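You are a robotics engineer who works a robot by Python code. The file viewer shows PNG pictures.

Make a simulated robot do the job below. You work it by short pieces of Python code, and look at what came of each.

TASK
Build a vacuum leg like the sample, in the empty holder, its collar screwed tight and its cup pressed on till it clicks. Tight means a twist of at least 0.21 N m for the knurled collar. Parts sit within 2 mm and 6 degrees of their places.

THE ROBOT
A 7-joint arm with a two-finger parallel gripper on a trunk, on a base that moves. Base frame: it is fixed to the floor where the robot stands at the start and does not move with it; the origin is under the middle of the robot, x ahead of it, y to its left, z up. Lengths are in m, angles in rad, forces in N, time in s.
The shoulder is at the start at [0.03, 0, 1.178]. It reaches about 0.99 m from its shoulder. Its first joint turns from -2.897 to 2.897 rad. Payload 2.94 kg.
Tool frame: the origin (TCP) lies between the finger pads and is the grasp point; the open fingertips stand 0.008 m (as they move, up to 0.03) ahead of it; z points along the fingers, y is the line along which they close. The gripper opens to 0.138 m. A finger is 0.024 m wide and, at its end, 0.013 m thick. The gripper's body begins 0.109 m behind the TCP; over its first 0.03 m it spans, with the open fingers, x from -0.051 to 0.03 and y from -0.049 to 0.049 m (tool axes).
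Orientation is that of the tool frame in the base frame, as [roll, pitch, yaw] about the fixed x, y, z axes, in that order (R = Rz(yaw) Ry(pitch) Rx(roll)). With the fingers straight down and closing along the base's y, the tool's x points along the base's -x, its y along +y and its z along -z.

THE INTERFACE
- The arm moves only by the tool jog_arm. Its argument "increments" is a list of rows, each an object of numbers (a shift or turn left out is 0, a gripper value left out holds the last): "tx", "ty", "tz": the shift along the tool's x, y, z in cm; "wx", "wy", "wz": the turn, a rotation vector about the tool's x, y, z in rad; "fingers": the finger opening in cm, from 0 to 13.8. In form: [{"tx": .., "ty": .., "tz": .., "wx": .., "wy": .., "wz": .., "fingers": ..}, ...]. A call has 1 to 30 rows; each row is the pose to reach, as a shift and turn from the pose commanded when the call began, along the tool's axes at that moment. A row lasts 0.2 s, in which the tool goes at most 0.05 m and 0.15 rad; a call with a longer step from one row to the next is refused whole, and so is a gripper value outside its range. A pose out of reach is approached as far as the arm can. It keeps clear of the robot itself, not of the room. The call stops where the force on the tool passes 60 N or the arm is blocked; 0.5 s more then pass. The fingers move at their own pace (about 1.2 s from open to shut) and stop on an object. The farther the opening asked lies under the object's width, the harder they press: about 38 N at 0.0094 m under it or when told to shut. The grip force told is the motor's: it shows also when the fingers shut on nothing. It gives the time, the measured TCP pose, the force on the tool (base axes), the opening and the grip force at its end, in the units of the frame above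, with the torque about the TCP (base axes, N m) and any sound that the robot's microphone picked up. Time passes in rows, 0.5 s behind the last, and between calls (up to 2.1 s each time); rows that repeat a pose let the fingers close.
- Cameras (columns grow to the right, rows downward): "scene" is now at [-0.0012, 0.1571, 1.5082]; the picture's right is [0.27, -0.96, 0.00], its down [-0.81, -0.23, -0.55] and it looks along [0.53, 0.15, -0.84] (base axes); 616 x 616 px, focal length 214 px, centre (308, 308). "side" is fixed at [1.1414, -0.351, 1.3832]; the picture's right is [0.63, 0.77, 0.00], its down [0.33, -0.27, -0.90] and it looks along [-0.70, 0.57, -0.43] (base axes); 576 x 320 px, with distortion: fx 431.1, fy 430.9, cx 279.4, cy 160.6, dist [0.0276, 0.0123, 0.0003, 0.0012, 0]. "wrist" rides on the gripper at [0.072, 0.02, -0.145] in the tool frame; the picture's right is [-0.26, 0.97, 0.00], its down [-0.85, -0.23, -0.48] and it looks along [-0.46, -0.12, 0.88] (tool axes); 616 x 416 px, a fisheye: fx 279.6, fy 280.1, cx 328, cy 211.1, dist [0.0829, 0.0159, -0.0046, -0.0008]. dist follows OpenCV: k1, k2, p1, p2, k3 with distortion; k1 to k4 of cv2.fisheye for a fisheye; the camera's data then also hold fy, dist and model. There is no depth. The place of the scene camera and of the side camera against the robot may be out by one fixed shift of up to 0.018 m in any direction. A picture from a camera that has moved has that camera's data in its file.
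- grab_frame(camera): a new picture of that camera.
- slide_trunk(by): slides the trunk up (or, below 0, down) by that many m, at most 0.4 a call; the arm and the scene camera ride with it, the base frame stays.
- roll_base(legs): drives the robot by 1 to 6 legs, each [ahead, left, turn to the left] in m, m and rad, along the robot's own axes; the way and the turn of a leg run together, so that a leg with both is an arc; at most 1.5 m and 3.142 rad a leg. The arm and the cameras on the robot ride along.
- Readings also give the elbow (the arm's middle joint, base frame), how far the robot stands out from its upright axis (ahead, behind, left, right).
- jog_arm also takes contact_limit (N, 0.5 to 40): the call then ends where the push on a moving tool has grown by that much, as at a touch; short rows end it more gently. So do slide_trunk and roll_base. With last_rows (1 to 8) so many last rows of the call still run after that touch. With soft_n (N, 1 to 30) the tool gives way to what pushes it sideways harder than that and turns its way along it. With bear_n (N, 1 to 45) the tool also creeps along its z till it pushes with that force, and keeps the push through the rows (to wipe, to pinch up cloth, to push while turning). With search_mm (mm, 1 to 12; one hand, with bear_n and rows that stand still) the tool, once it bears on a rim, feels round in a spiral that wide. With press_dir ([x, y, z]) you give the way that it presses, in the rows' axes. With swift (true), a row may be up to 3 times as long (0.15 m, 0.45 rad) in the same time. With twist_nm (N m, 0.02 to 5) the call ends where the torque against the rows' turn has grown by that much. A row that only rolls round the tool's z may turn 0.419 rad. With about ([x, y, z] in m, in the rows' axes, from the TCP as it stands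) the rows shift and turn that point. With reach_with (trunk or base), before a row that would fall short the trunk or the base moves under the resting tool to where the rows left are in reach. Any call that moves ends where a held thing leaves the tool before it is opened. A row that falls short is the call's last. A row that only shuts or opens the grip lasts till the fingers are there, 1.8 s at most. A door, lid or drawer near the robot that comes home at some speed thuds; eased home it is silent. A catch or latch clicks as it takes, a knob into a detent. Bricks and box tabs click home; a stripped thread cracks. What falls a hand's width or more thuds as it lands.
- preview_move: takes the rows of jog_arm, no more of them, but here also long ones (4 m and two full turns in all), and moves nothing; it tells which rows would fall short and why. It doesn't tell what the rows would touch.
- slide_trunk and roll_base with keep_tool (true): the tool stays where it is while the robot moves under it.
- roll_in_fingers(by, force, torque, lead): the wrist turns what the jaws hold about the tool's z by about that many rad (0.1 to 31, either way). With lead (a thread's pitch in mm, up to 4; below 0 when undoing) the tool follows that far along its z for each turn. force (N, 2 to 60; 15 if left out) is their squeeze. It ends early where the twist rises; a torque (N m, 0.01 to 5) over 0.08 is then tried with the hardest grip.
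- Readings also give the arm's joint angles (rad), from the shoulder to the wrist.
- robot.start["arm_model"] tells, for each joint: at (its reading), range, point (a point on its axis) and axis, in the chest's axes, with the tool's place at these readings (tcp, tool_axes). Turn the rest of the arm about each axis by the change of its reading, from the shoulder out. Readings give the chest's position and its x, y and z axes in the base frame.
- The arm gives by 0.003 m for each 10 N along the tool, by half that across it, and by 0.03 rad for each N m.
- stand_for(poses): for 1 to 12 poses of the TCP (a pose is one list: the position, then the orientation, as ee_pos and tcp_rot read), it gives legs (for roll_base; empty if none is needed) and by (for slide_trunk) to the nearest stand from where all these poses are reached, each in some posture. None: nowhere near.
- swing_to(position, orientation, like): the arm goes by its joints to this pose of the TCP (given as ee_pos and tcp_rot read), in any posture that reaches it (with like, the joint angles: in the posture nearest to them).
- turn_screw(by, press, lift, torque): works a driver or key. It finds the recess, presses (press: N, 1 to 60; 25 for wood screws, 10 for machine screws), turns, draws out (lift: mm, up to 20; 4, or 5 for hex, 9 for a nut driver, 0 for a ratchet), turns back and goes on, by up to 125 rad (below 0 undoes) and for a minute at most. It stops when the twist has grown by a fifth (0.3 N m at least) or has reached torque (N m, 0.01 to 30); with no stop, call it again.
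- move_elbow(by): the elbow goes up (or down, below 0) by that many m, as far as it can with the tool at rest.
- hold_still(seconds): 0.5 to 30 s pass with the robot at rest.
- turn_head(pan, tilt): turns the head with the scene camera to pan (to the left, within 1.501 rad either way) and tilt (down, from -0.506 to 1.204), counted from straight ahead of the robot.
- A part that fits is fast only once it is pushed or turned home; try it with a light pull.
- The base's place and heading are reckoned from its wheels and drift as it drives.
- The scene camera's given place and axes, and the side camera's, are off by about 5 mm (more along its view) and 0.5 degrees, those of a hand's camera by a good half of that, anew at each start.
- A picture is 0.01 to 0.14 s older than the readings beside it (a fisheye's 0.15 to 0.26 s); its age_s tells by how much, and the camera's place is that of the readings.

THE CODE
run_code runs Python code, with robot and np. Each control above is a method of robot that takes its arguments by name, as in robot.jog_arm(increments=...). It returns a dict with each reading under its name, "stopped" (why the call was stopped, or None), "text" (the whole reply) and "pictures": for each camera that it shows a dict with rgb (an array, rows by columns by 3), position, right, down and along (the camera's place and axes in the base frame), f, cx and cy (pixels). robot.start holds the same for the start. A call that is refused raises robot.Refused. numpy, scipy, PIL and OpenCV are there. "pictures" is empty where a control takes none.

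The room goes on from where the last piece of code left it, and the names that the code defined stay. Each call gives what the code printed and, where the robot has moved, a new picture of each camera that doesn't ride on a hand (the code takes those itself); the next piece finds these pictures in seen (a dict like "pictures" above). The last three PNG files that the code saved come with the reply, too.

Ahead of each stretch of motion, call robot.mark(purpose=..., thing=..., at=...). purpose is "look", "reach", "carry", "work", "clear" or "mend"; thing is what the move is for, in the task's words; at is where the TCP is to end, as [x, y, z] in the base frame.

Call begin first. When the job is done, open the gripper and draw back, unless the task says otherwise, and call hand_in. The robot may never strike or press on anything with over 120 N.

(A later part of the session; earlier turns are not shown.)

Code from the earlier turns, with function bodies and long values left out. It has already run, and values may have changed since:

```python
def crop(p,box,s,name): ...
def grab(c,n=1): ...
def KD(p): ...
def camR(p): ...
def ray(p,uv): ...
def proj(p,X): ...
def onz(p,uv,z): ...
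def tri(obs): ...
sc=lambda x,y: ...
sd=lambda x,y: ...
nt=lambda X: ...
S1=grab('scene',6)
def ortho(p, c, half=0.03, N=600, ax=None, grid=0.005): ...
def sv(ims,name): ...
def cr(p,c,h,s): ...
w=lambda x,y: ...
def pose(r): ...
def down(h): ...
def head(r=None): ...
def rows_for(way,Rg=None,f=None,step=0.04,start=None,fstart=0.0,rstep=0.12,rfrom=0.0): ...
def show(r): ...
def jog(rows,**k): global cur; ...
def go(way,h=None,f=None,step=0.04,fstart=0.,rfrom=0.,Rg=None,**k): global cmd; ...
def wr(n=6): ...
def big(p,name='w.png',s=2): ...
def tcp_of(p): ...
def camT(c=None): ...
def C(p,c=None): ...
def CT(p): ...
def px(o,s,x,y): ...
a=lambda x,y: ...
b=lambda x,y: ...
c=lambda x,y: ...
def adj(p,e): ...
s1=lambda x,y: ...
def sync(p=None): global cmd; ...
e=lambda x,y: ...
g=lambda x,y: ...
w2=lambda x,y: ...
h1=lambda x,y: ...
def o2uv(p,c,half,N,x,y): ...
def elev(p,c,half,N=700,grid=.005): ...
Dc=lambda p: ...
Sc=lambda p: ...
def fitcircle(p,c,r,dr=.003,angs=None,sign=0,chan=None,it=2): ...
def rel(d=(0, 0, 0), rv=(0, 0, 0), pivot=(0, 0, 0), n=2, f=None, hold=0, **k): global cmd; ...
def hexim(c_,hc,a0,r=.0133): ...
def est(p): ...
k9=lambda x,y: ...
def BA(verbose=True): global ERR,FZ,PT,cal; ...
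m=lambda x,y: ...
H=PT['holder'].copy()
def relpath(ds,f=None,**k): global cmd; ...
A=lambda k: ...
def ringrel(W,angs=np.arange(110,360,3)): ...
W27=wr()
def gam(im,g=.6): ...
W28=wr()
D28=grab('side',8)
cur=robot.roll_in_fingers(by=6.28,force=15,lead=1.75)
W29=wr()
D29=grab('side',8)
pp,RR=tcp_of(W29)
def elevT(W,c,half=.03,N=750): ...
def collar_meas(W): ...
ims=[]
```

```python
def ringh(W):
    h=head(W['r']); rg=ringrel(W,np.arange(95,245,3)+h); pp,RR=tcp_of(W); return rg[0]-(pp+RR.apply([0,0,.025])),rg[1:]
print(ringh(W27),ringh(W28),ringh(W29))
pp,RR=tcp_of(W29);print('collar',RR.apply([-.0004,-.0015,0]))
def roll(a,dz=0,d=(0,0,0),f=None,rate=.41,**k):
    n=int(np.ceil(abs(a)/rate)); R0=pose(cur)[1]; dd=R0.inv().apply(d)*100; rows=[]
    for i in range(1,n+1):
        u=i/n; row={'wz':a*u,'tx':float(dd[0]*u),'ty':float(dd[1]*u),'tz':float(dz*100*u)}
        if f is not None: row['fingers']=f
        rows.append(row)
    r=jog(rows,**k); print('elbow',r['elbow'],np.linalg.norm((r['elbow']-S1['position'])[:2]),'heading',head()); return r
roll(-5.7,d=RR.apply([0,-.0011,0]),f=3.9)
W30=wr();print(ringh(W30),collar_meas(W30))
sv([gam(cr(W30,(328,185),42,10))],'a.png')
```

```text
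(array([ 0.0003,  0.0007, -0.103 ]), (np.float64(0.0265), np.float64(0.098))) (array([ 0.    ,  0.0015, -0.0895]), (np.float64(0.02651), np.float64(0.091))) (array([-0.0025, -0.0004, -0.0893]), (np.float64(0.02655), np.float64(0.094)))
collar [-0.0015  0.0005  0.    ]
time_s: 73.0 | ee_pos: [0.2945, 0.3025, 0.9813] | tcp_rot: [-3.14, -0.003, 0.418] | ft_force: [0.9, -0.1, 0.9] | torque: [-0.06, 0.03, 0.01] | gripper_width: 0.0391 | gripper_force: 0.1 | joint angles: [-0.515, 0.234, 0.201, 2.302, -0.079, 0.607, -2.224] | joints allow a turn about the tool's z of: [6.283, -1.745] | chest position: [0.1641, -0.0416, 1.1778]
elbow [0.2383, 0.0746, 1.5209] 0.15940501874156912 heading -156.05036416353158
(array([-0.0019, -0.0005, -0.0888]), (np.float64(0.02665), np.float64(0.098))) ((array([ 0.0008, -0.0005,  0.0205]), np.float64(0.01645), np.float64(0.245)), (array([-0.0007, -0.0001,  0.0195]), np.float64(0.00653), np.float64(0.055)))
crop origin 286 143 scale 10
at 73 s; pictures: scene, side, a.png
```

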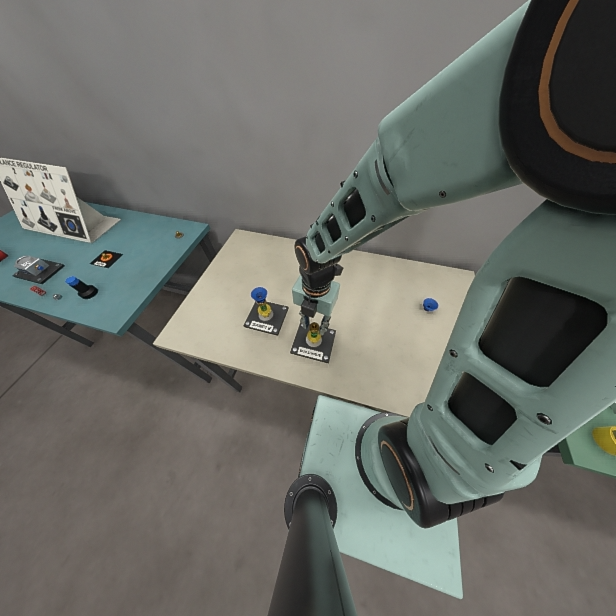

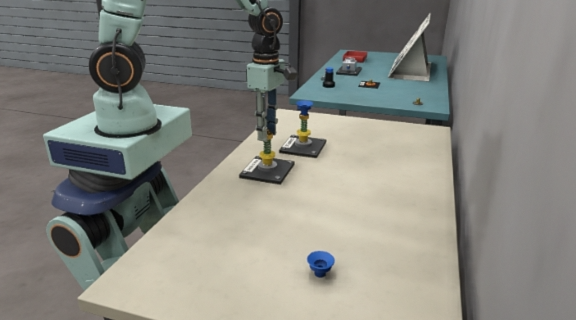

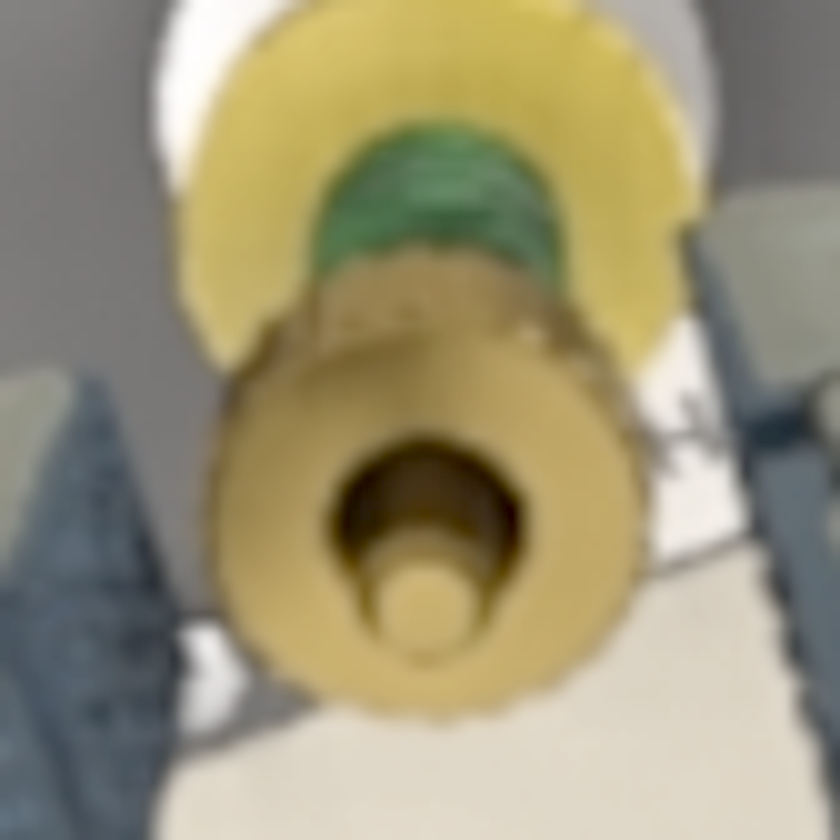

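```python
jog([{'fingers':2.55}])
roll(4.1,dz=.0016*4.1/6.283,twist_nm=0.12)
W31=wr();print(ringh(W31),collar_meas(W31))
sv([elevT(W,collar_meas(W)[1][0],.025) for W in(W30,W31)],'a.png')
```

```text
time_s: 73.5 | ee_pos: [0.2944, 0.3027, 0.9813] | tcp_rot: [-3.138, -0.003, 0.411] | ft_force: [-0.3, -1.1, -0.1] | mean force: [-0.13, 0.06, -0.12] | torque: [-0.02, 0.02, 0.0] | gripper_width: 0.0293 | gripper_force: 13.5 | joint angles: [-0.517, 0.234, 0.199, 2.302, -0.079, 0.607, -2.215] | joints allow a turn about the tool's z of: [6.283, -1.745] | chest position: [0.1641, -0.0415, 1.1778]
time_s: 75.9 | ee_pos: [0.2947, 0.3032, 0.9802] | tcp_rot: [3.136, -0.003, 2.591] | ft_force: [1.6, -0.6, 3.8] | torque: [-0.03, 0.06, 0.03] | gripper_width: 0.0293 | gripper_force: 12.9 | joint angles: [-1.216, 0.271, -0.565, 2.302, 0.255, 0.62, 1.571] | joints allow a turn about the tool's z of: [2.269, -5.934] | chest position: [0.1639, -0.0418, 1.1776]
elbow [0.1834, 0.0971, 1.5167] 0.10390351293387536 heading -31.5466352816037
(array([ 0.0014, -0.0012, -0.089 ]), (np.float64(0.02664), np.float64(0.097))) ((array([0.0017, 0.0002, 0.0205]), np.float64(0.01777), np.float64(0.392)), (array([0.0001, 0.    , 0.0195]), np.float64(0.00662), np.float64(0.051)))
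at 76 s; pictures: scene, side, a.png
```

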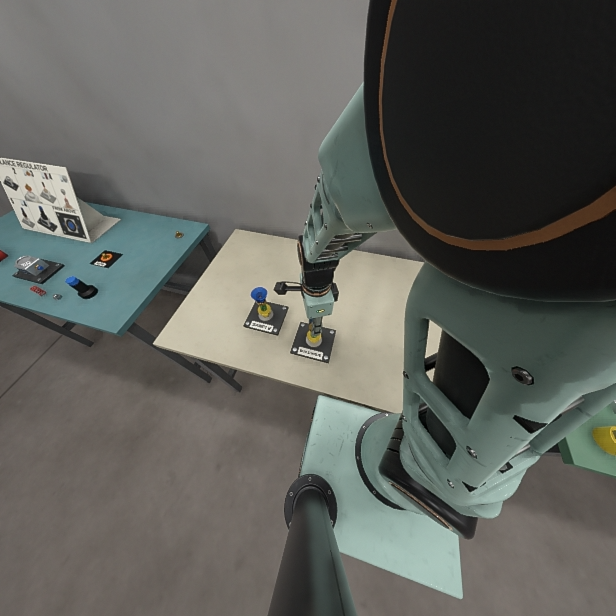

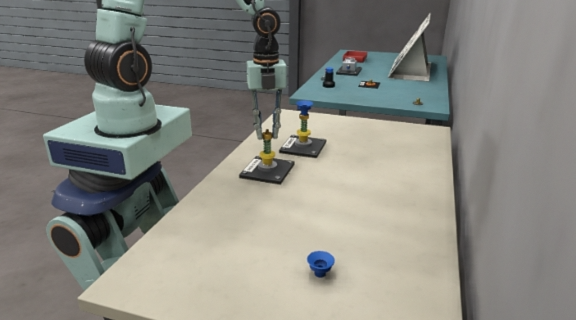

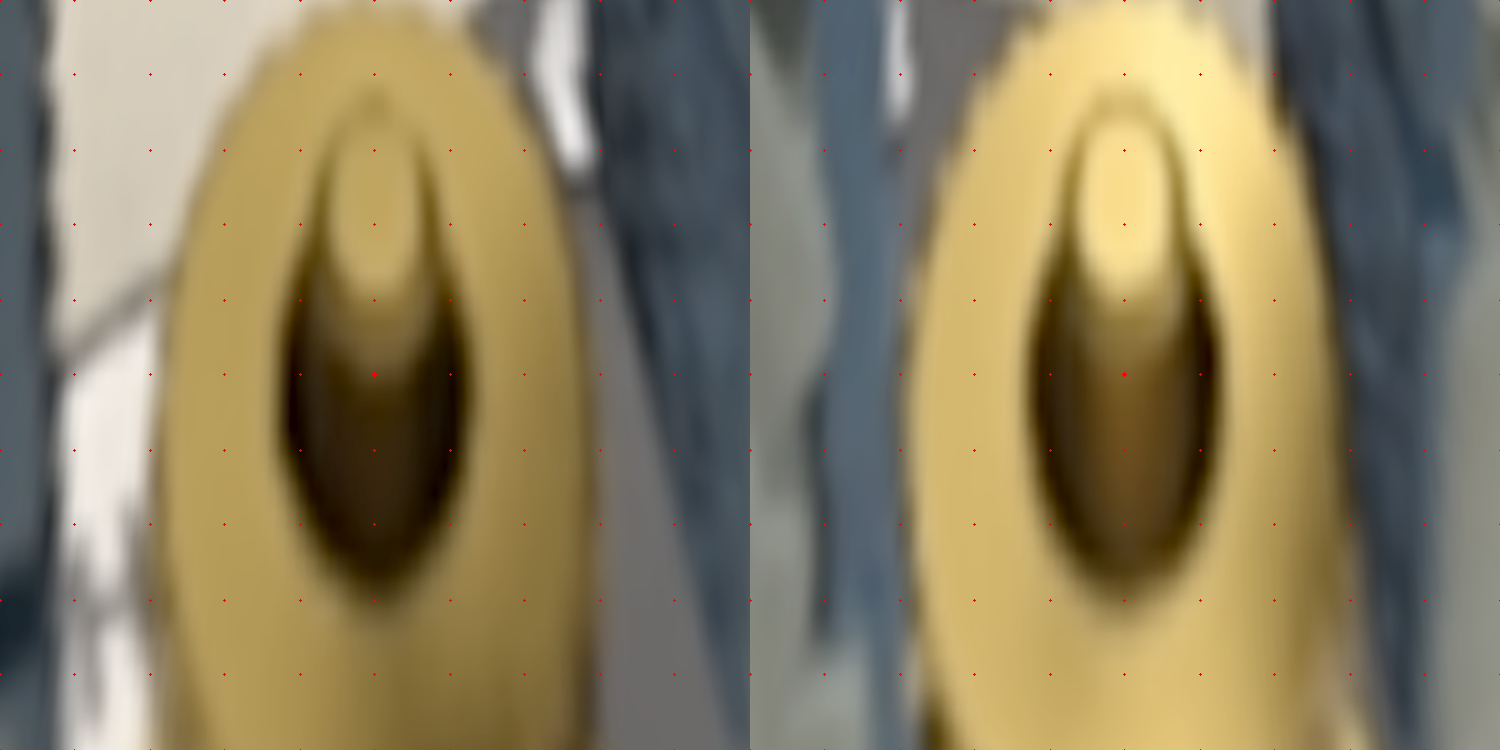

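```python
D31=grab('side',10)
jog([{'fingers':3.8}])
roll(-4.1)
W32=wr(8);print(ringh(W32),collar_meas(W32))
def protr(W):
    q=CT(W);h_=collar_meas(W)[1][0]
    best=None
    for dz in np.arange(.008,.0181,.002):
        t_=fitcircle(q,h_-[0,0,dz],.0032,dr=.0012,sign=-1,chan=[1,1,0],angs=np.r_[np.arange(-130,160,4)],it=3)
        if best is None or (t_[2]<best[2] and abs(t_[1]-.0032)<.0006): best=t_
    uv=proj(q,best[0]);d=ray(q,uv);o=q['position'];s=(h_-o)[:2]@d[:2]/(d[:2]@d[:2])
    return round((h_[2]-(o+d*s)[2])*1e3,2),best[1:]
print([protr(W) for W in(W30,W31,W32)])
sv([elevT(W,collar_meas(W)[1][0],.025) for W in(W30,W32)],'a.png')
sv([elev(Dc(D31),[H[0],H[1],.94],.06),elev(Dc(D31),[PT['scup'][0],PT['scup'][1],.94],.06)],'b.png')
```

```text
time_s: 76.5 | ee_pos: [0.2947, 0.3031, 0.9798] | tcp_rot: [3.14, -0.006, 2.589] | ft_force: [1.2, -0.5, 0.3] | mean force: [0.11, -0.19, 1.29] | torque: [0.04, 0.0, -0.02] | gripper_width: 0.0374 | gripper_force: 0.0 | joint angles: [-1.215, 0.269, -0.564, 2.302, 0.255, 0.62, 1.573] | joints allow a turn about the tool's z of: [2.269, -5.934] | chest position: [0.1641, -0.0416, 1.1776]
time_s: 79.1 | ee_pos: [0.2936, 0.3041, 0.9805] | tcp_rot: [-3.137, 0.004, 0.411] | ft_force: [0.1, -0.6, 0.0] | torque: [0.0, -0.03, 0.0] | gripper_width: 0.0374 | gripper_force: 0.1 | joint angles: [-0.527, 0.241, 0.187, 2.299, -0.07, 0.606, -2.224] | joints allow a turn about the tool's z of: [6.283, -1.745] | chest position: [0.1641, -0.0415, 1.1779]
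elbow [0.2406, 0.0795, 1.5236] 0.16128242309687688 heading -156.45143462012317
(array([-0.0009, -0.0008, -0.0875]), (np.float64(0.02661), np.float64(0.09))) ((array([0.0016, 0.0004, 0.0205]), np.float64(0.0171), np.float64(0.221)), (array([-0.0006,  0.0007,  0.0195]), np.float64(0.00657), np.float64(0.089)))
[(np.float64(11.09), (np.float64(0.00287), np.float64(0.064))), (np.float64(11.41), (np.float64(0.0031), np.float64(0.057))), (np.float64(12.36), (np.float64(0.0029), np.float64(0.052)))]
at 79 s; pictures: scene, side, a.png, b.png
```

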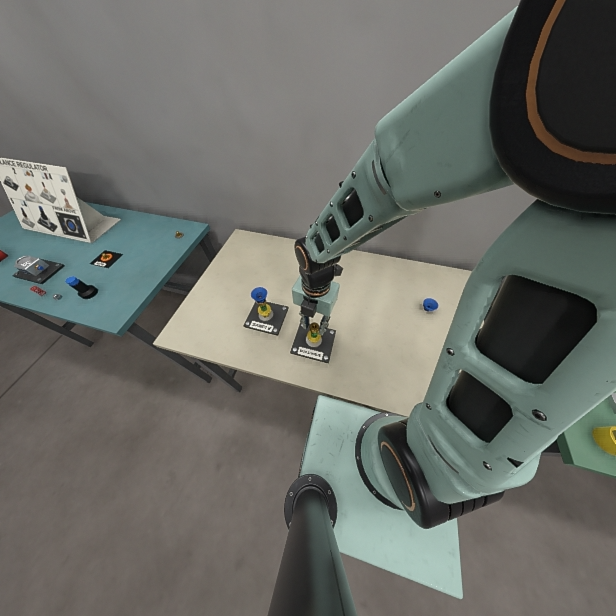

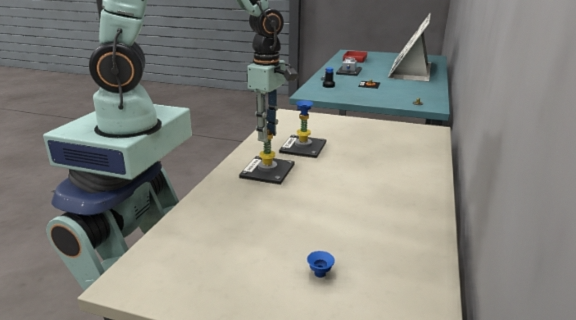

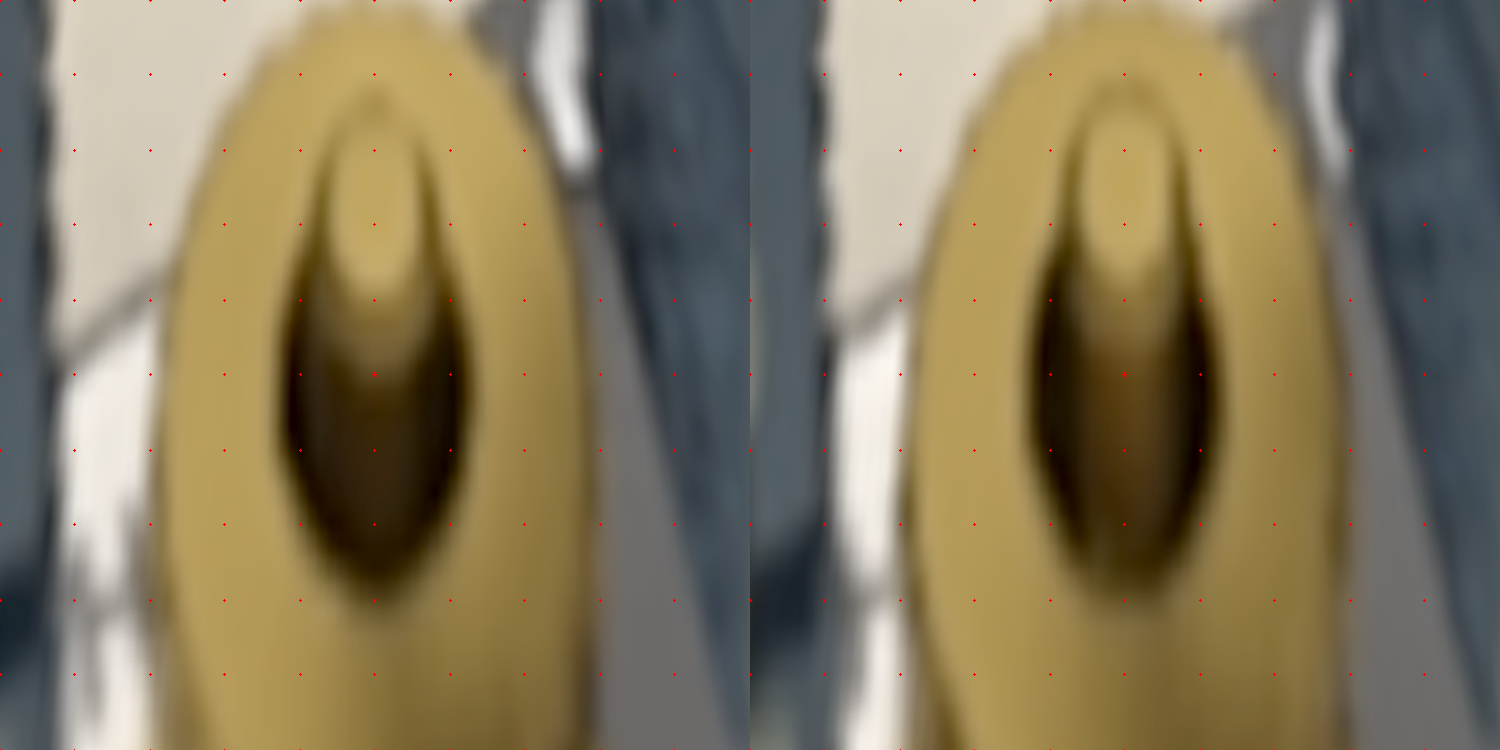

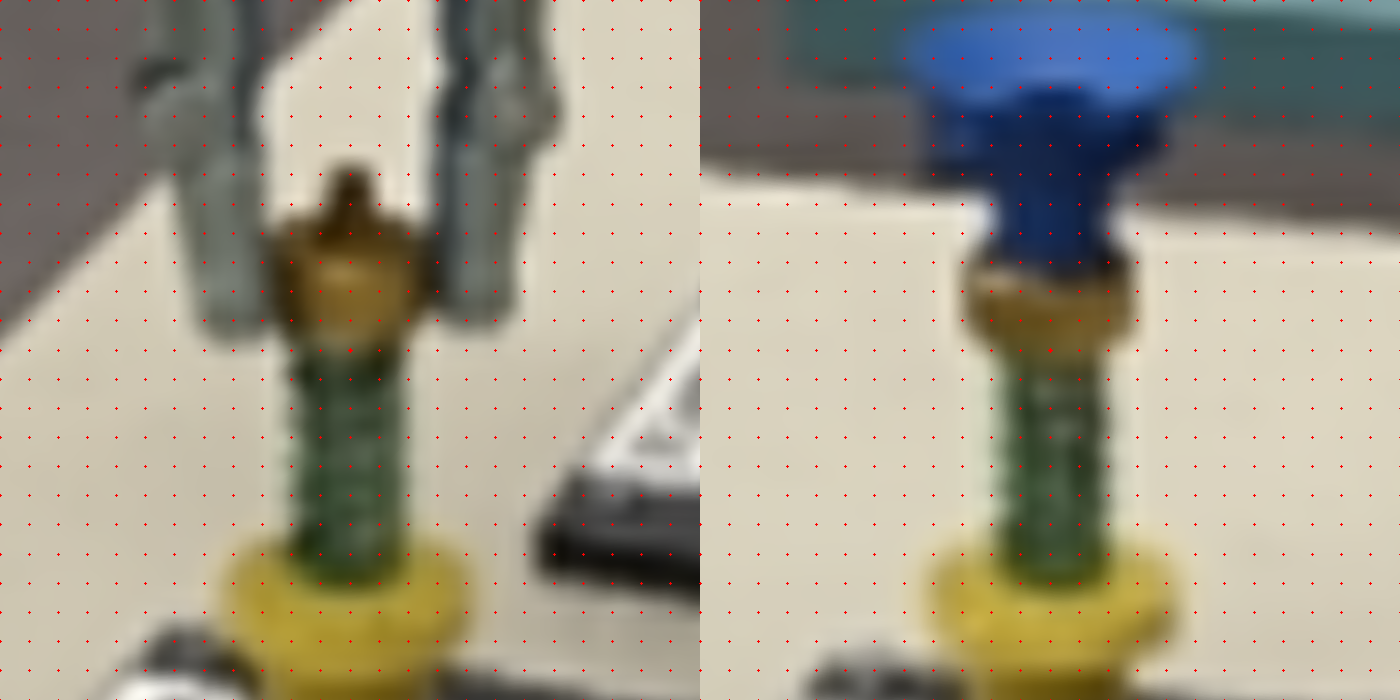

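```python
for i in range(3):
    jog([{'fingers':2.55}])
    r=roll(4.1,dz=.0016*4.1/6.283,twist_nm=0.12)
    if r['stopped'] or abs(r['torque'][2])>.1 or 'sound' in r['text']: break
    jog([{'fingers':3.8}])
    roll(-4.1)
    W33=wr();print('>>>',protr(W33),collar_meas(W33)[1])
W34=wr();D34=grab('side',8)
sv([elevT(W34,collar_meas(W34)[1][0],.025,700),elev(Dc(D34),[H[0],H[1],.94],.06)],'a.png')
```

```text
time_s: 79.6 | ee_pos: [0.2936, 0.3039, 0.9805] | tcp_rot: [-3.137, 0.004, 0.413] | ft_force: [-0.5, 0.0, -0.4] | mean force: [0.41, 0.22, -0.22] | torque: [-0.01, 0.0, 0.0] | gripper_width: 0.0298 | gripper_force: 13.3 | joint angles: [-0.527, 0.241, 0.187, 2.299, -0.07, 0.606, -2.225] | joints allow a turn about the tool's z of: [6.283, -1.745] | chest position: [0.1641, -0.0416, 1.1779]
time_s: 82.1 | ee_pos: [0.2945, 0.3029, 0.9786] | tcp_rot: [3.134, -0.003, 2.591] | ft_force: [0.7, 0.7, -0.5] | torque: [0.04, -0.02, 0.01] | gripper_width: 0.0298 | gripper_force: 13.2 | joint angles: [-1.234, 0.274, -0.585, 2.307, 0.267, 0.613, 1.562] | joints allow a turn about the tool's z of: [2.269, -5.934] | chest position: [0.1643, -0.0413, 1.1778]
elbow [0.181, 0.0998, 1.517] 0.10171691108168789 heading -31.5466352816037
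time_s: 82.6 | ee_pos: [0.2943, 0.3027, 0.9786] | tcp_rot: [3.134, -0.003, 2.591] | ft_force: [0.5, 0.4, 0.4] | mean force: [0.4, 0.39, -0.25] | torque: [-0.05, -0.03, 0.03] | gripper_width: 0.0381 | gripper_force: 0.2 | joint angles: [-1.234, 0.274, -0.583, 2.307, 0.267, 0.613, 1.562] | joints allow a turn about the tool's z of: [2.269, -5.934] | chest position: [0.1641, -0.0415, 1.1778]
time_s: 85.0 | ee_pos: [0.2953, 0.3033, 0.9793] | tcp_rot: [-3.136, -0.002, 0.416] | ft_force: [0.3, 0.0, -0.3] | torque: [0.01, 0.0, 0.02] | gripper_width: 0.0381 | gripper_force: 0.0 | joint angles: [-0.487, 0.237, 0.229, 2.304, -0.091, 0.6, -2.211] | joints allow a turn about the tool's z of: [6.283, -1.745] | chest position: [0.1641, -0.0415, 1.1778]
elbow [0.245, 0.0793, 1.5197] 0.16568578695832664 heading -156.16495572255775
>>> (np.float64(12.7), (np.float64(0.00291), np.float64(0.082))) (array([-0.0004, -0.0002,  0.0195]), np.float64(0.00661), np.float64(0.054))
time_s: 85.8 | ee_pos: [0.2951, 0.3034, 0.9793] | tcp_rot: [-3.136, -0.004, 0.416] | ft_force: [-0.3, 0.9, -0.1] | mean force: [0.13, 0.25, 0.1] | torque: [0.0, -0.02, 0.01] | gripper_width: 0.0301 | gripper_force: 15.8 | joint angles: [-0.489, 0.237, 0.227, 2.304, -0.091, 0.602, -2.208] | joints allow a turn about the tool's z of: [6.283, -1.745] | chest position: [0.1641, -0.0415, 1.1778]
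time_s: 88.5 | ee_pos: [0.2947, 0.3044, 0.9787] | tcp_rot: [3.137, -0.004, 2.588] | ft_force: [1.8, -0.8, 4.3] | torque: [-0.05, -0.03, 0.04] | gripper_width: 0.0301 | gripper_force: 15.8 | joint angles: [-1.239, 0.283, -0.593, 2.302, 0.281, 0.618, 1.552] | joints allow a turn about the tool's z of: [2.269, -5.934] | chest position: [0.1646, -0.0415, 1.1792]
elbow [0.1797, 0.0991, 1.5157] 0.10036059983878136 heading -31.71852262014295
time_s: 89.0 | ee_pos: [0.2956, 0.3033, 0.9789] | tcp_rot: [3.141, -0.004, 2.593] | ft_force: [-0.3, 0.5, 0.6] | mean force: [0.18, -0.71, 1.48] | torque: [0.03, 0.0, -0.01] | gripper_width: 0.0385 | gripper_force: 0.2 | joint angles: [-1.236, 0.284, -0.59, 2.302, 0.283, 0.616, 1.545] | joints allow a turn about the tool's z of: [2.269, -5.934] | chest position: [0.1645, -0.0413, 1.1792]
time_s: 91.6 | ee_pos: [0.2941, 0.3032, 0.979] | tcp_rot: [-3.133, 0.001, 0.411] | ft_force: [0.5, 0.5, 0.7] | torque: [0.01, 0.0, 0.02] | gripper_width: 0.0385 | gripper_force: 0.0 | joint angles: [-0.492, 0.243, 0.222, 2.304, -0.082, 0.599, -2.217] | joints allow a turn about the tool's z of: [6.283, -1.745] | chest position: [0.1644, -0.0413, 1.1787]
elbow [0.242, 0.0805, 1.5197] 0.16261396004033601 heading -156.45143462012317
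>>> (np.float64(14.12), (np.float64(0.00291), np.float64(0.057))) (array([-0.0003,  0.0002,  0.0195]), np.float64(0.0064), np.float64(0.05))
time_s: 92.1 | ee_pos: [0.2941, 0.3032, 0.9788] | tcp_rot: [-3.133, 0.001, 0.413] | ft_force: [-0.2, 0.0, 0.2] | mean force: [0.33, -0.27, 0.01] | torque: [0.06, 0.04, 0.04] | gripper_width: 0.0301 | gripper_force: 15.7 | joint angles: [-0.49, 0.243, 0.222, 2.304, -0.08, 0.599, -2.218] | joints allow a turn about the tool's z of: [6.283, -1.745] | chest position: [0.1645, -0.0412, 1.1787]
time_s: 94.5 | ee_pos: [0.2956, 0.3031, 0.9776] | tcp_rot: [3.139, -0.005, 2.596] | ft_force: [0.6, 0.5, 0.0] | torque: [0.01, -0.05, 0.0] | gripper_width: 0.0301 | gripper_force: 15.4 | joint angles: [-1.208, 0.278, -0.559, 2.304, 0.26, 0.611, 1.562] | joints allow a turn about the tool's z of: [2.269, -5.934] | chest position: [0.1645, -0.0414, 1.1788]
elbow [0.1847, 0.1009, 1.5166] 0.10550398096754454 heading -31.260156384038282
time_s: 95.1 | ee_pos: [0.2956, 0.3034, 0.9776] | tcp_rot: [3.141, -0.005, 2.596] | ft_force: [-0.2, -0.9, -0.1] | mean force: [0.2, -0.3, -0.15] | torque: [0.01, -0.01, -0.01] | gripper_width: 0.0384 | gripper_force: 0.0 | joint angles: [-1.208, 0.279, -0.557, 2.302, 0.26, 0.614, 1.564] | joints allow a turn about the tool's z of: [2.269, -5.934] | chest position: [0.1645, -0.0412, 1.1787]
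time_s: 97.7 | ee_pos: [0.2945, 0.3023, 0.9758] | tcp_rot: [-3.137, 0.0, 0.419] | ft_force: [0.3, 0.1, 0.5] | torque: [0.03, -0.01, 0.01] | gripper_width: 0.0384 | gripper_force: 0.1 | joint angles: [-0.501, 0.246, 0.215, 2.306, -0.086, 0.592, -2.217] | joints allow a turn about the tool's z of: [6.283, -1.745] | chest position: [0.1645, -0.0412, 1.1787]
elbow [0.2418, 0.0837, 1.5183] 0.16224678733337064 heading -155.9930683840185
>>> (np.float64(14.71), (np.float64(0.00303), np.float64(0.031))) (array([ 0.0001, -0.0002,  0.0195]), np.float64(0.00659), np.float64(0.095))
at 98 s; pictures: scene, side, a.png
```

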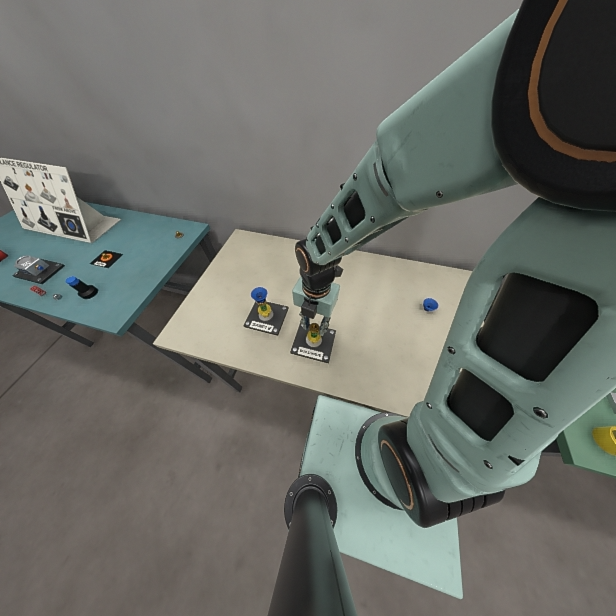

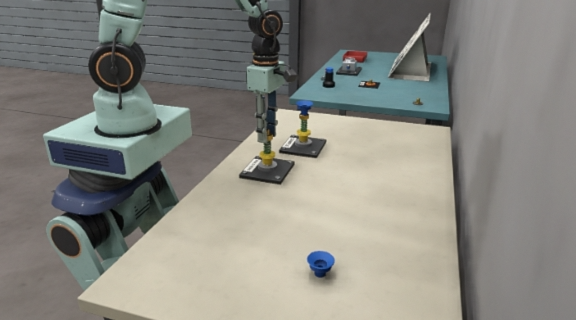

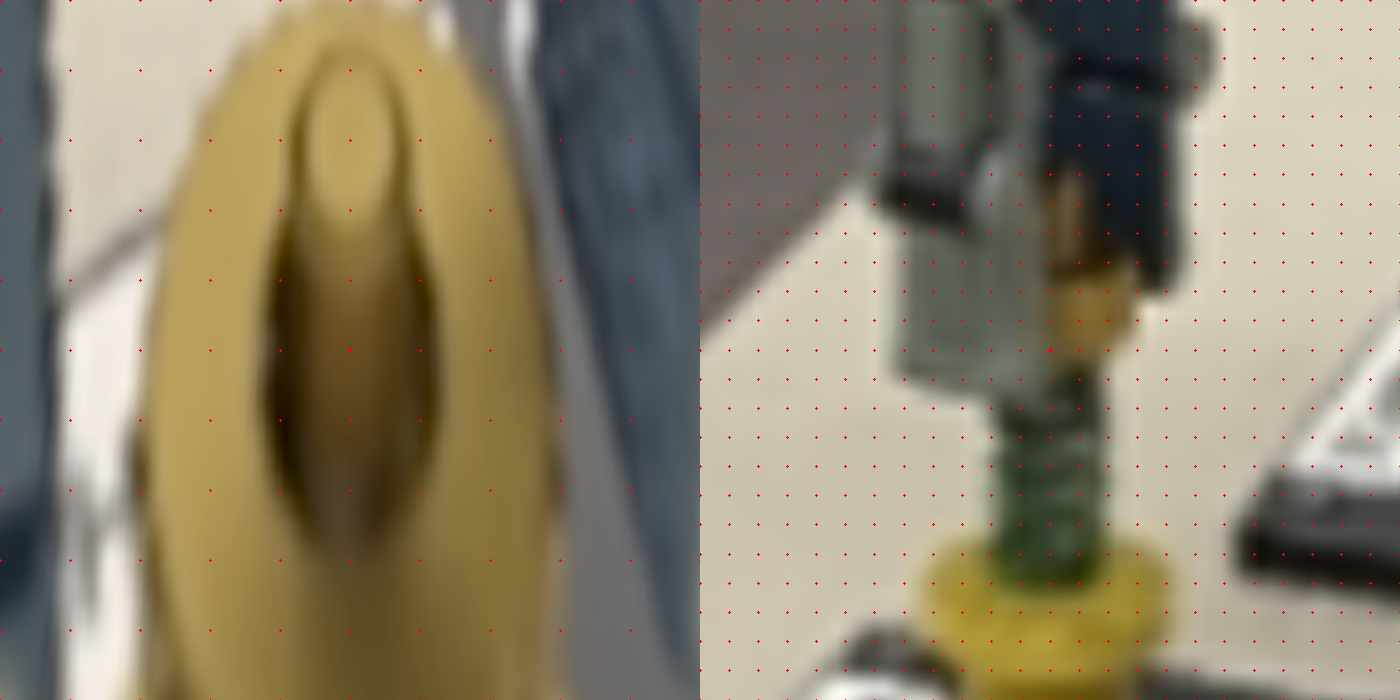

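```python
jog([{'fingers':2.55}])
r=roll(4.1,dz=.0014*4.1/6.283,rate=.25,twist_nm=0.12)
W35=wr();D35=grab('side',8);print(protr(W35))
sv([elevT(W35,collar_meas(W35)[1][0],.025,700),elev(Dc(D35),[H[0],H[1],.94],.06)],'a.png')
```

```text
time_s: 98.2 | ee_pos: [0.2946, 0.3025, 0.9757] | tcp_rot: [-3.136, -0.001, 0.41] | ft_force: [-0.3, 1.0, -0.5] | mean force: [0.12, -0.1, 0.34] | torque: [0.01, 0.0, -0.01] | gripper_width: 0.0298 | gripper_force: 14.8 | joint angles: [-0.503, 0.246, 0.213, 2.306, -0.086, 0.593, -2.21] | joints allow a turn about the tool's z of: [6.283, -1.745] | chest position: [0.1645, -0.0412, 1.1787]
time_s: 101.2 | ee_pos: [0.2949, 0.3019, 0.9757] | tcp_rot: [3.132, 0.001, -2.263] | ft_force: [0.3, 0.3, 0.4] | torque: [-0.04, -0.04, -0.04] | gripper_width: 0.0292 | gripper_force: 12.5 | joint angles: [-0.937, 0.25, -0.265, 2.307, 0.131, 0.593, 0.255] | joints allow a turn about the tool's z of: [3.665, -4.363] | chest position: [0.1645, -0.0413, 1.1788] | stopped in row 13: the torque grew by the amount asked; the commanded pose is now the measured one
elbow [0.2082, 0.0959, 1.5188] 0.1286092531663255 heading 50.339650961894705
(np.float64(10.67), (np.float64(0.00257), np.float64(0.264)))
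at 101 s; pictures: scene, side, a.png
```

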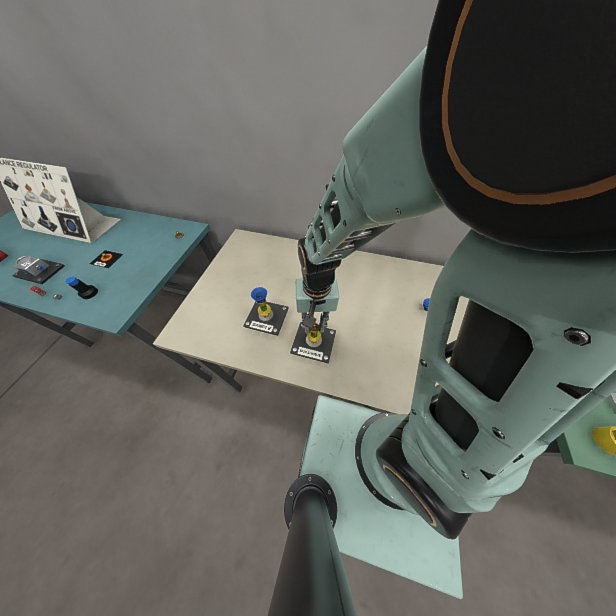

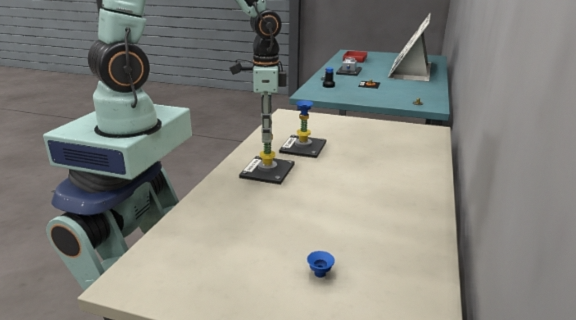

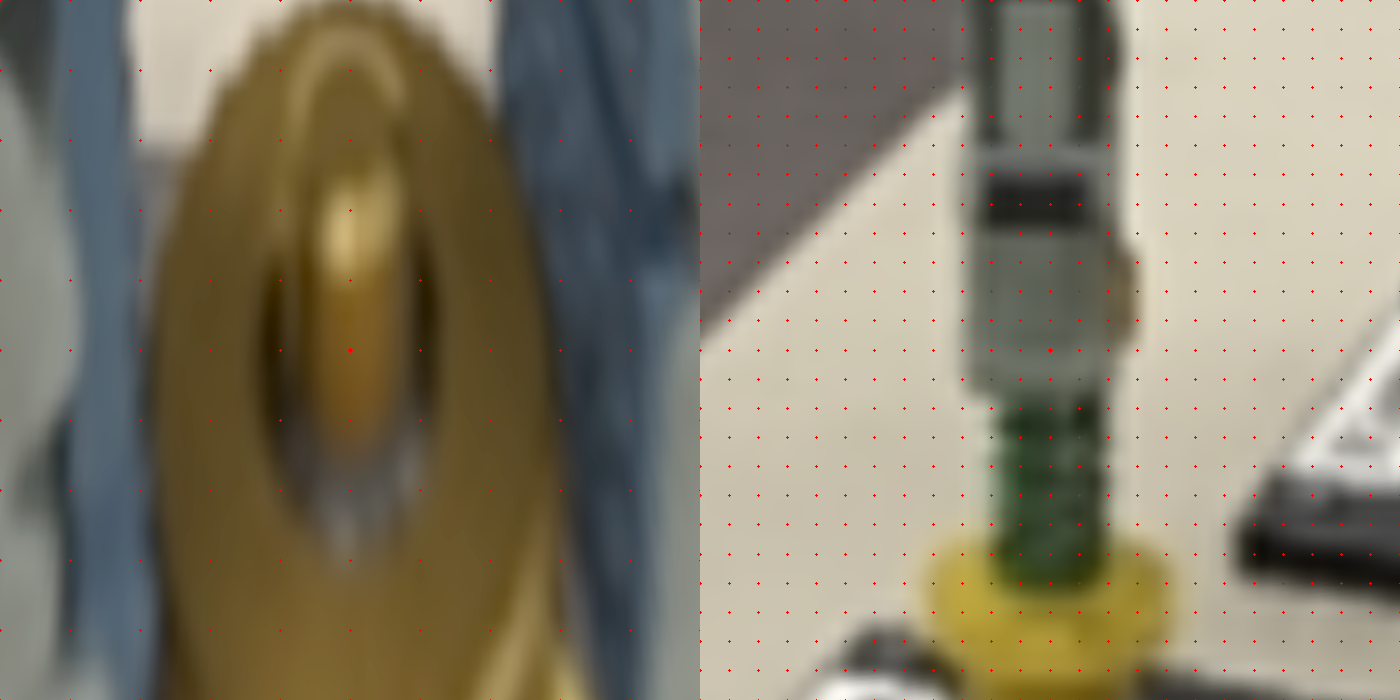

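```python
jog([{'fingers':2.1}])
r=roll(.3,rate=.0125,twist_nm=0.31)
print(r['text'].split('\n')[-2:])
```

```text
time_s: 101.7 | ee_pos: [0.2948, 0.3019, 0.9756] | tcp_rot: [3.133, 0.001, -2.263] | ft_force: [-0.5, -0.9, 0.1] | mean force: [-0.38, -0.37, -0.08] | torque: [0.01, -0.01, 0.01] | gripper_width: 0.0292 | gripper_force: 29.3 | joint angles: [-0.939, 0.25, -0.267, 2.307, 0.131, 0.593, 0.257] | joints allow a turn about the tool's z of: [3.665, -4.363] | chest position: [0.1645, -0.0412, 1.1788]
time_s: 108.0 | ee_pos: [0.2947, 0.3023, 0.9757] | tcp_rot: [3.136, 0.006, -2.479] | ft_force: [-0.5, -0.6, 1.4] | torque: [0.0, -0.05, 0.06] | gripper_width: 0.0292 | gripper_force: 28.5 | joint angles: [-0.979, 0.25, -0.305, 2.309, 0.14, 0.59, 0.466] | joints allow a turn about the tool's z of: [3.491, -4.712] | chest position: [0.1645, -0.0412, 1.1788] | stopped in row 20: the torque grew by the amount asked; the commanded pose is now the measured one
elbow [0.2056, 0.0948, 1.5175] 0.12597003611970586 heading 37.96376258706891
['head pan, tilt: [0.272, 0.993]', 'stopped in row 20: the torque grew by the amount asked; the commanded pose is now the measured one']
at 108 s; pictures: scene, side
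```

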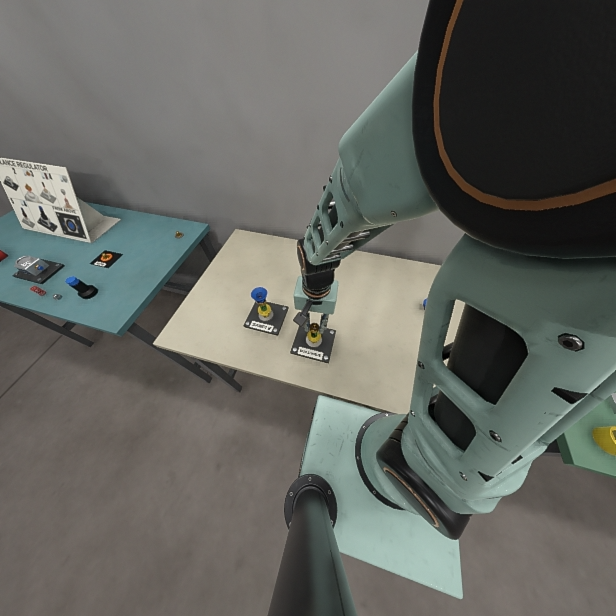

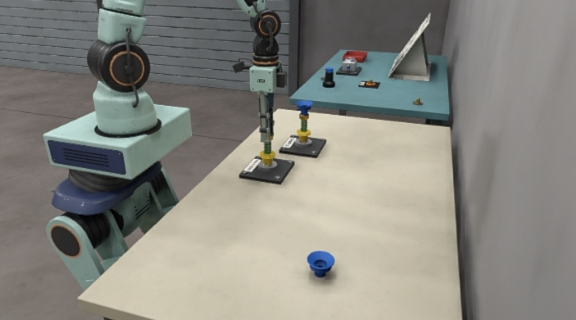

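```python
robot.mark(purpose='clear',thing='knurled collar',at=[0.2947,0.3023,1.03])
jog([{'fingers':4.2}])
W36=wr();cmd=est(W36);print(protr(W36),ringh(W36),collar_meas(W36)[1])
CU=PT['cup']
robot.mark(purpose='reach',thing='blue cup',at=[float(CU[0]),float(CU[1]),0.892])
go([[cmd[0][0],cmd[0][1],1.065],[CU[0],CU[1],1.02],[CU[0],CU[1],0.928]],h=45,f=7.0,step=0.045,rfrom=.1)
W37=wr();print(tcp_of(W37)[0]);D37=grab('side',8)
sv([gam(cr(W36,(328,185),50,7)),cr(W37,(328,180),70,5)],'a.png')
sv([elev(Dc(D37),[H[0],H[1],.93],.07,600),elev(Dc(D37),[PT['scup'][0],PT['scup'][1],.93],.07,600),elev(A('W10'),[CU[0],CU[1],.865],.04,600)],'b.png')
```

```text
time_s: 108.5 | ee_pos: [0.2947, 0.3023, 0.9757] | tcp_rot: [3.136, 0.006, -2.479] | ft_force: [-0.2, -0.5, 0.1] | mean force: [-0.16, 0.23, -0.08] | torque: [0.01, 0.02, 0.01] | gripper_width: 0.0424 | gripper_force: 0.0 | joint angles: [-0.979, 0.25, -0.305, 2.309, 0.14, 0.59, 0.468] | joints allow a turn about the tool's z of: [3.491, -4.712] | chest position: [0.1645, -0.0412, 1.1788]
(np.float64(6.2), (np.float64(0.00257), np.float64(0.185))) (array([ 0.0015,  0.0008, -0.0842]), (np.float64(0.02661), np.float64(0.105))) (array([-0.0023, -0.0001,  0.0195]), np.float64(0.0067), np.float64(0.26))
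time_s: 112.9 | ee_pos: [0.6983, 0.1132, 0.9282] | tcp_rot: [3.141, 0.003, -2.35] | ft_force: [0.1, -0.5, 0.6] | torque: [0.0, -0.04, 0.02] | gripper_width: 0.0703 | gripper_force: 0.1 | joint angles: [0.105, 0.724, -0.26, 1.672, 0.244, 0.778, -0.703] | joints allow a turn about the tool's z of: [4.363, -3.142] | chest position: [0.1647, -0.0419, 1.1786]
[0.6975 0.1141 0.9274]
crop origin 278 135 scale 7
crop origin 258 110 scale 5
at 113 s; pictures: scene, side, a.png, b.png
```

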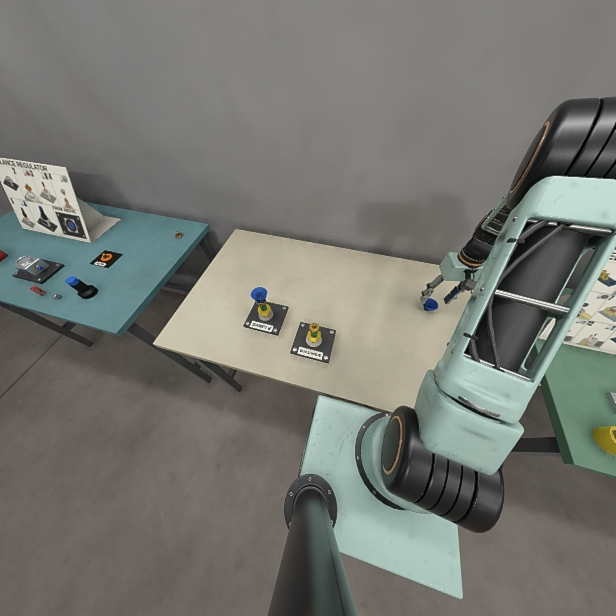

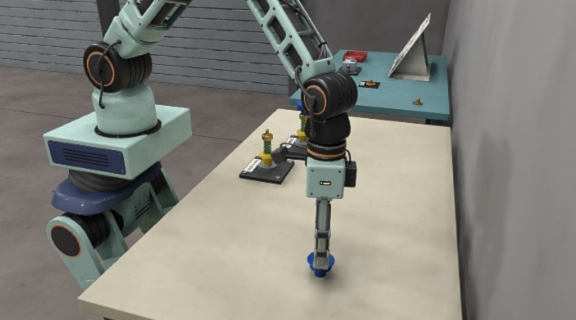

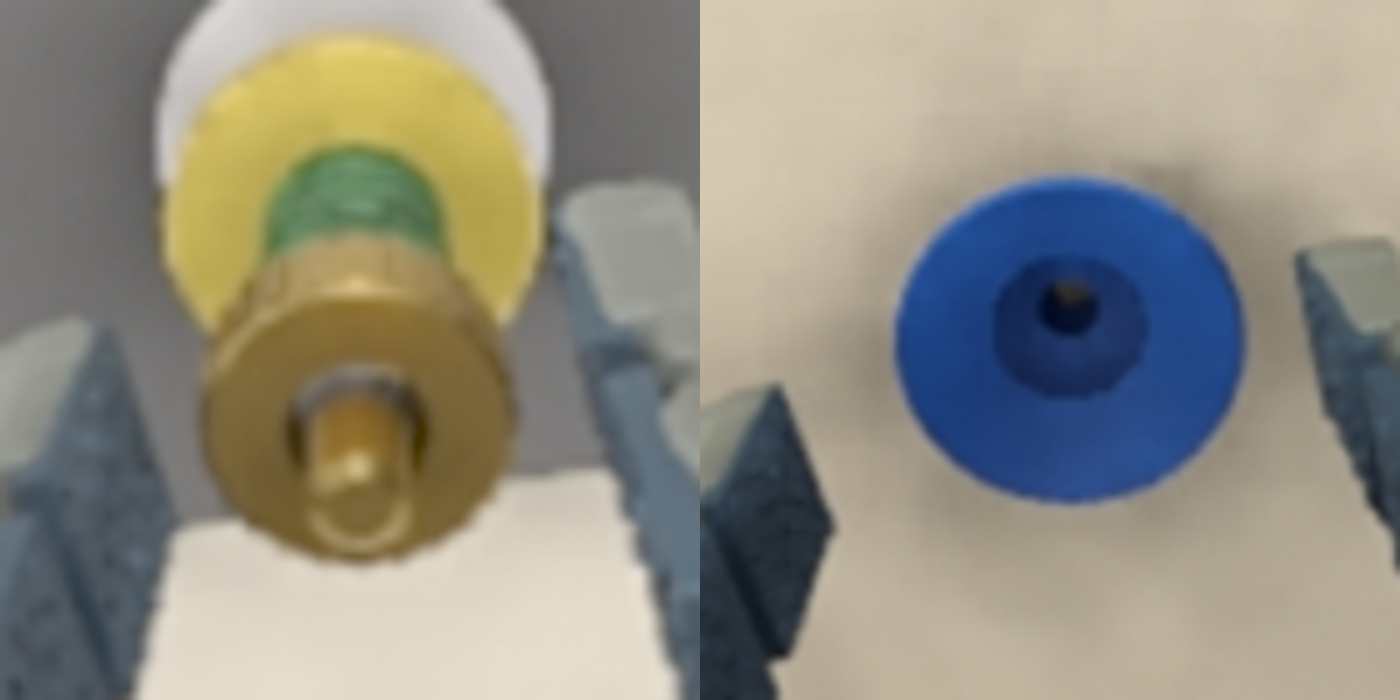

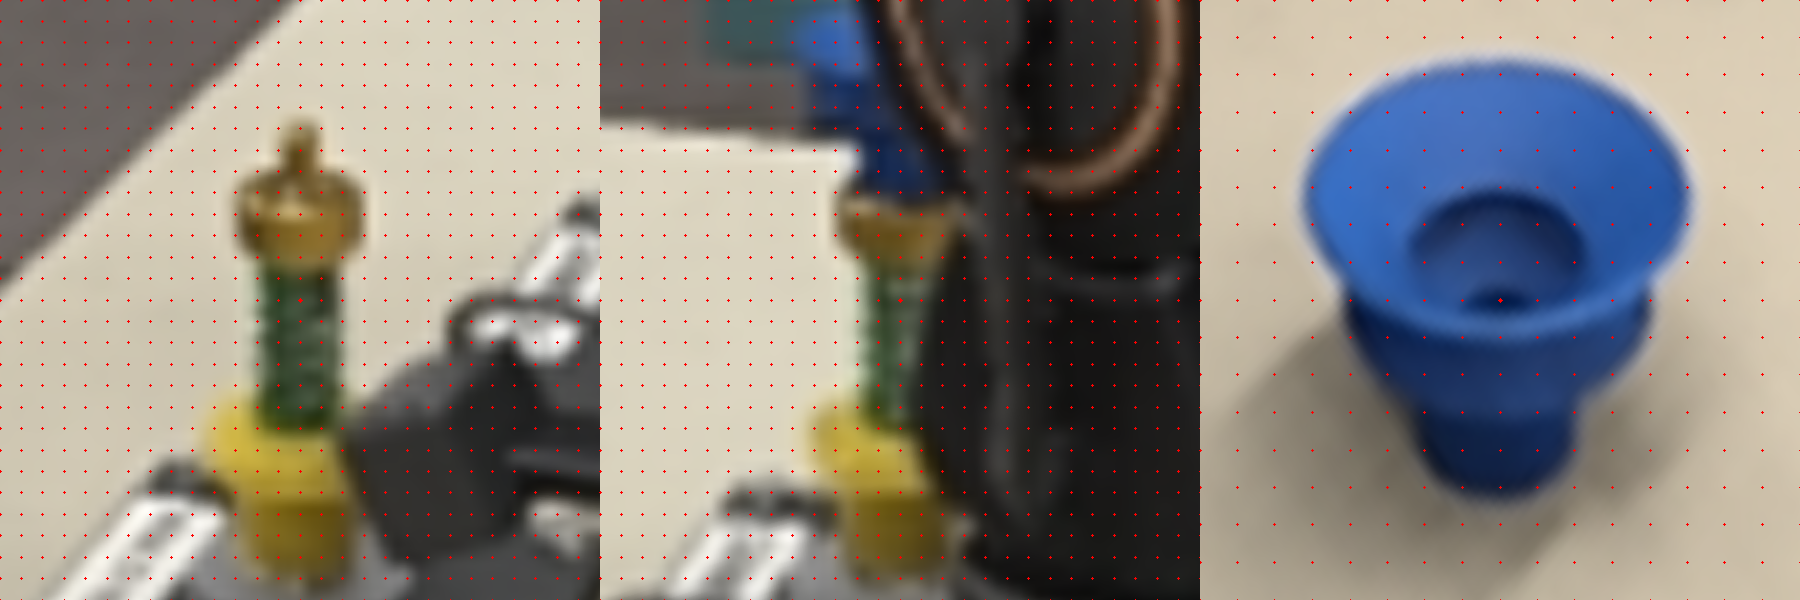

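```python
q=C(W37);BL=[-1,0,1]
rim=fitcircle(q,onz(q,px((258,110),5,370,342),.8785),.026,dr=.003,sign=1,chan=[1,.5,0]);print(rim)
sync(W37)
go([[rim[0][0],rim[0][1],0.8925]],h=45,f=6.2,step=0.02)
W38=wr();q=C(W38);pp,RR=tcp_of(W38)
rim=fitcircle(q,[pp[0],pp[1],.8785],.026,dr=.003,sign=1,chan=[1,.5,0],angs=np.r_[np.arange(-25,110,3),np.arange(160,290,3)]);off=RR.inv().apply(rim[0]-pp);print(rim,pp,off,RR.apply([0,0,1]))
sv([cr(W38,(328,195),70,5)],'a.png')
if np.abs(off[:2]).max()<.002:
    jog([{'fingers':4.3}])
    W39=wr();sv([cr(W38,(328,195),70,5),cr(W39,(328,195),70,5)],'a.png')
```

```text
(array([0.6976, 0.1169, 0.8785]), np.float64(0.02605), np.float64(0.081))
time_s: 113.9 | ee_pos: [0.699, 0.1185, 0.8948] | tcp_rot: [3.141, 0.001, -2.35] | ft_force: [-0.8, 0.2, -0.3] | torque: [-0.02, -0.03, -0.02] | gripper_width: 0.0625 | gripper_force: 0.0 | joint angles: [0.113, 0.789, -0.239, 1.665, 0.258, 0.717, -0.705] | joints allow a turn about the tool's z of: [4.189, -3.142] | chest position: [0.1649, -0.0418, 1.1786]
(array([0.699 , 0.118 , 0.8785]), np.float64(0.02589), np.float64(0.071)) [0.7002 0.1191 0.8939] [0.0016 0.     0.0154] [ 0.0004  0.0004 -1.    ]
crop origin 258 125 scale 5
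time_s: 114.7 | ee_pos: [0.699, 0.1186, 0.8952] | tcp_rot: [-3.14, 0.003, -2.35] | ft_force: [0.2, 0.0, -0.5] | mean force: [-0.39, -0.01, 0.07] | torque: [-0.02, -0.02, 0.01] | gripper_width: 0.0486 | gripper_force: 17.5 | joint angles: [0.112, 0.789, -0.239, 1.665, 0.258, 0.717, -0.705] | joints allow a turn about the tool's z of: [4.189, -3.142] | chest position: [0.1648, -0.0418, 1.1786]
crop origin 258 125 scale 5
crop origin 258 125 scale 5
at 115 s; pictures: scene, side, a.png
```

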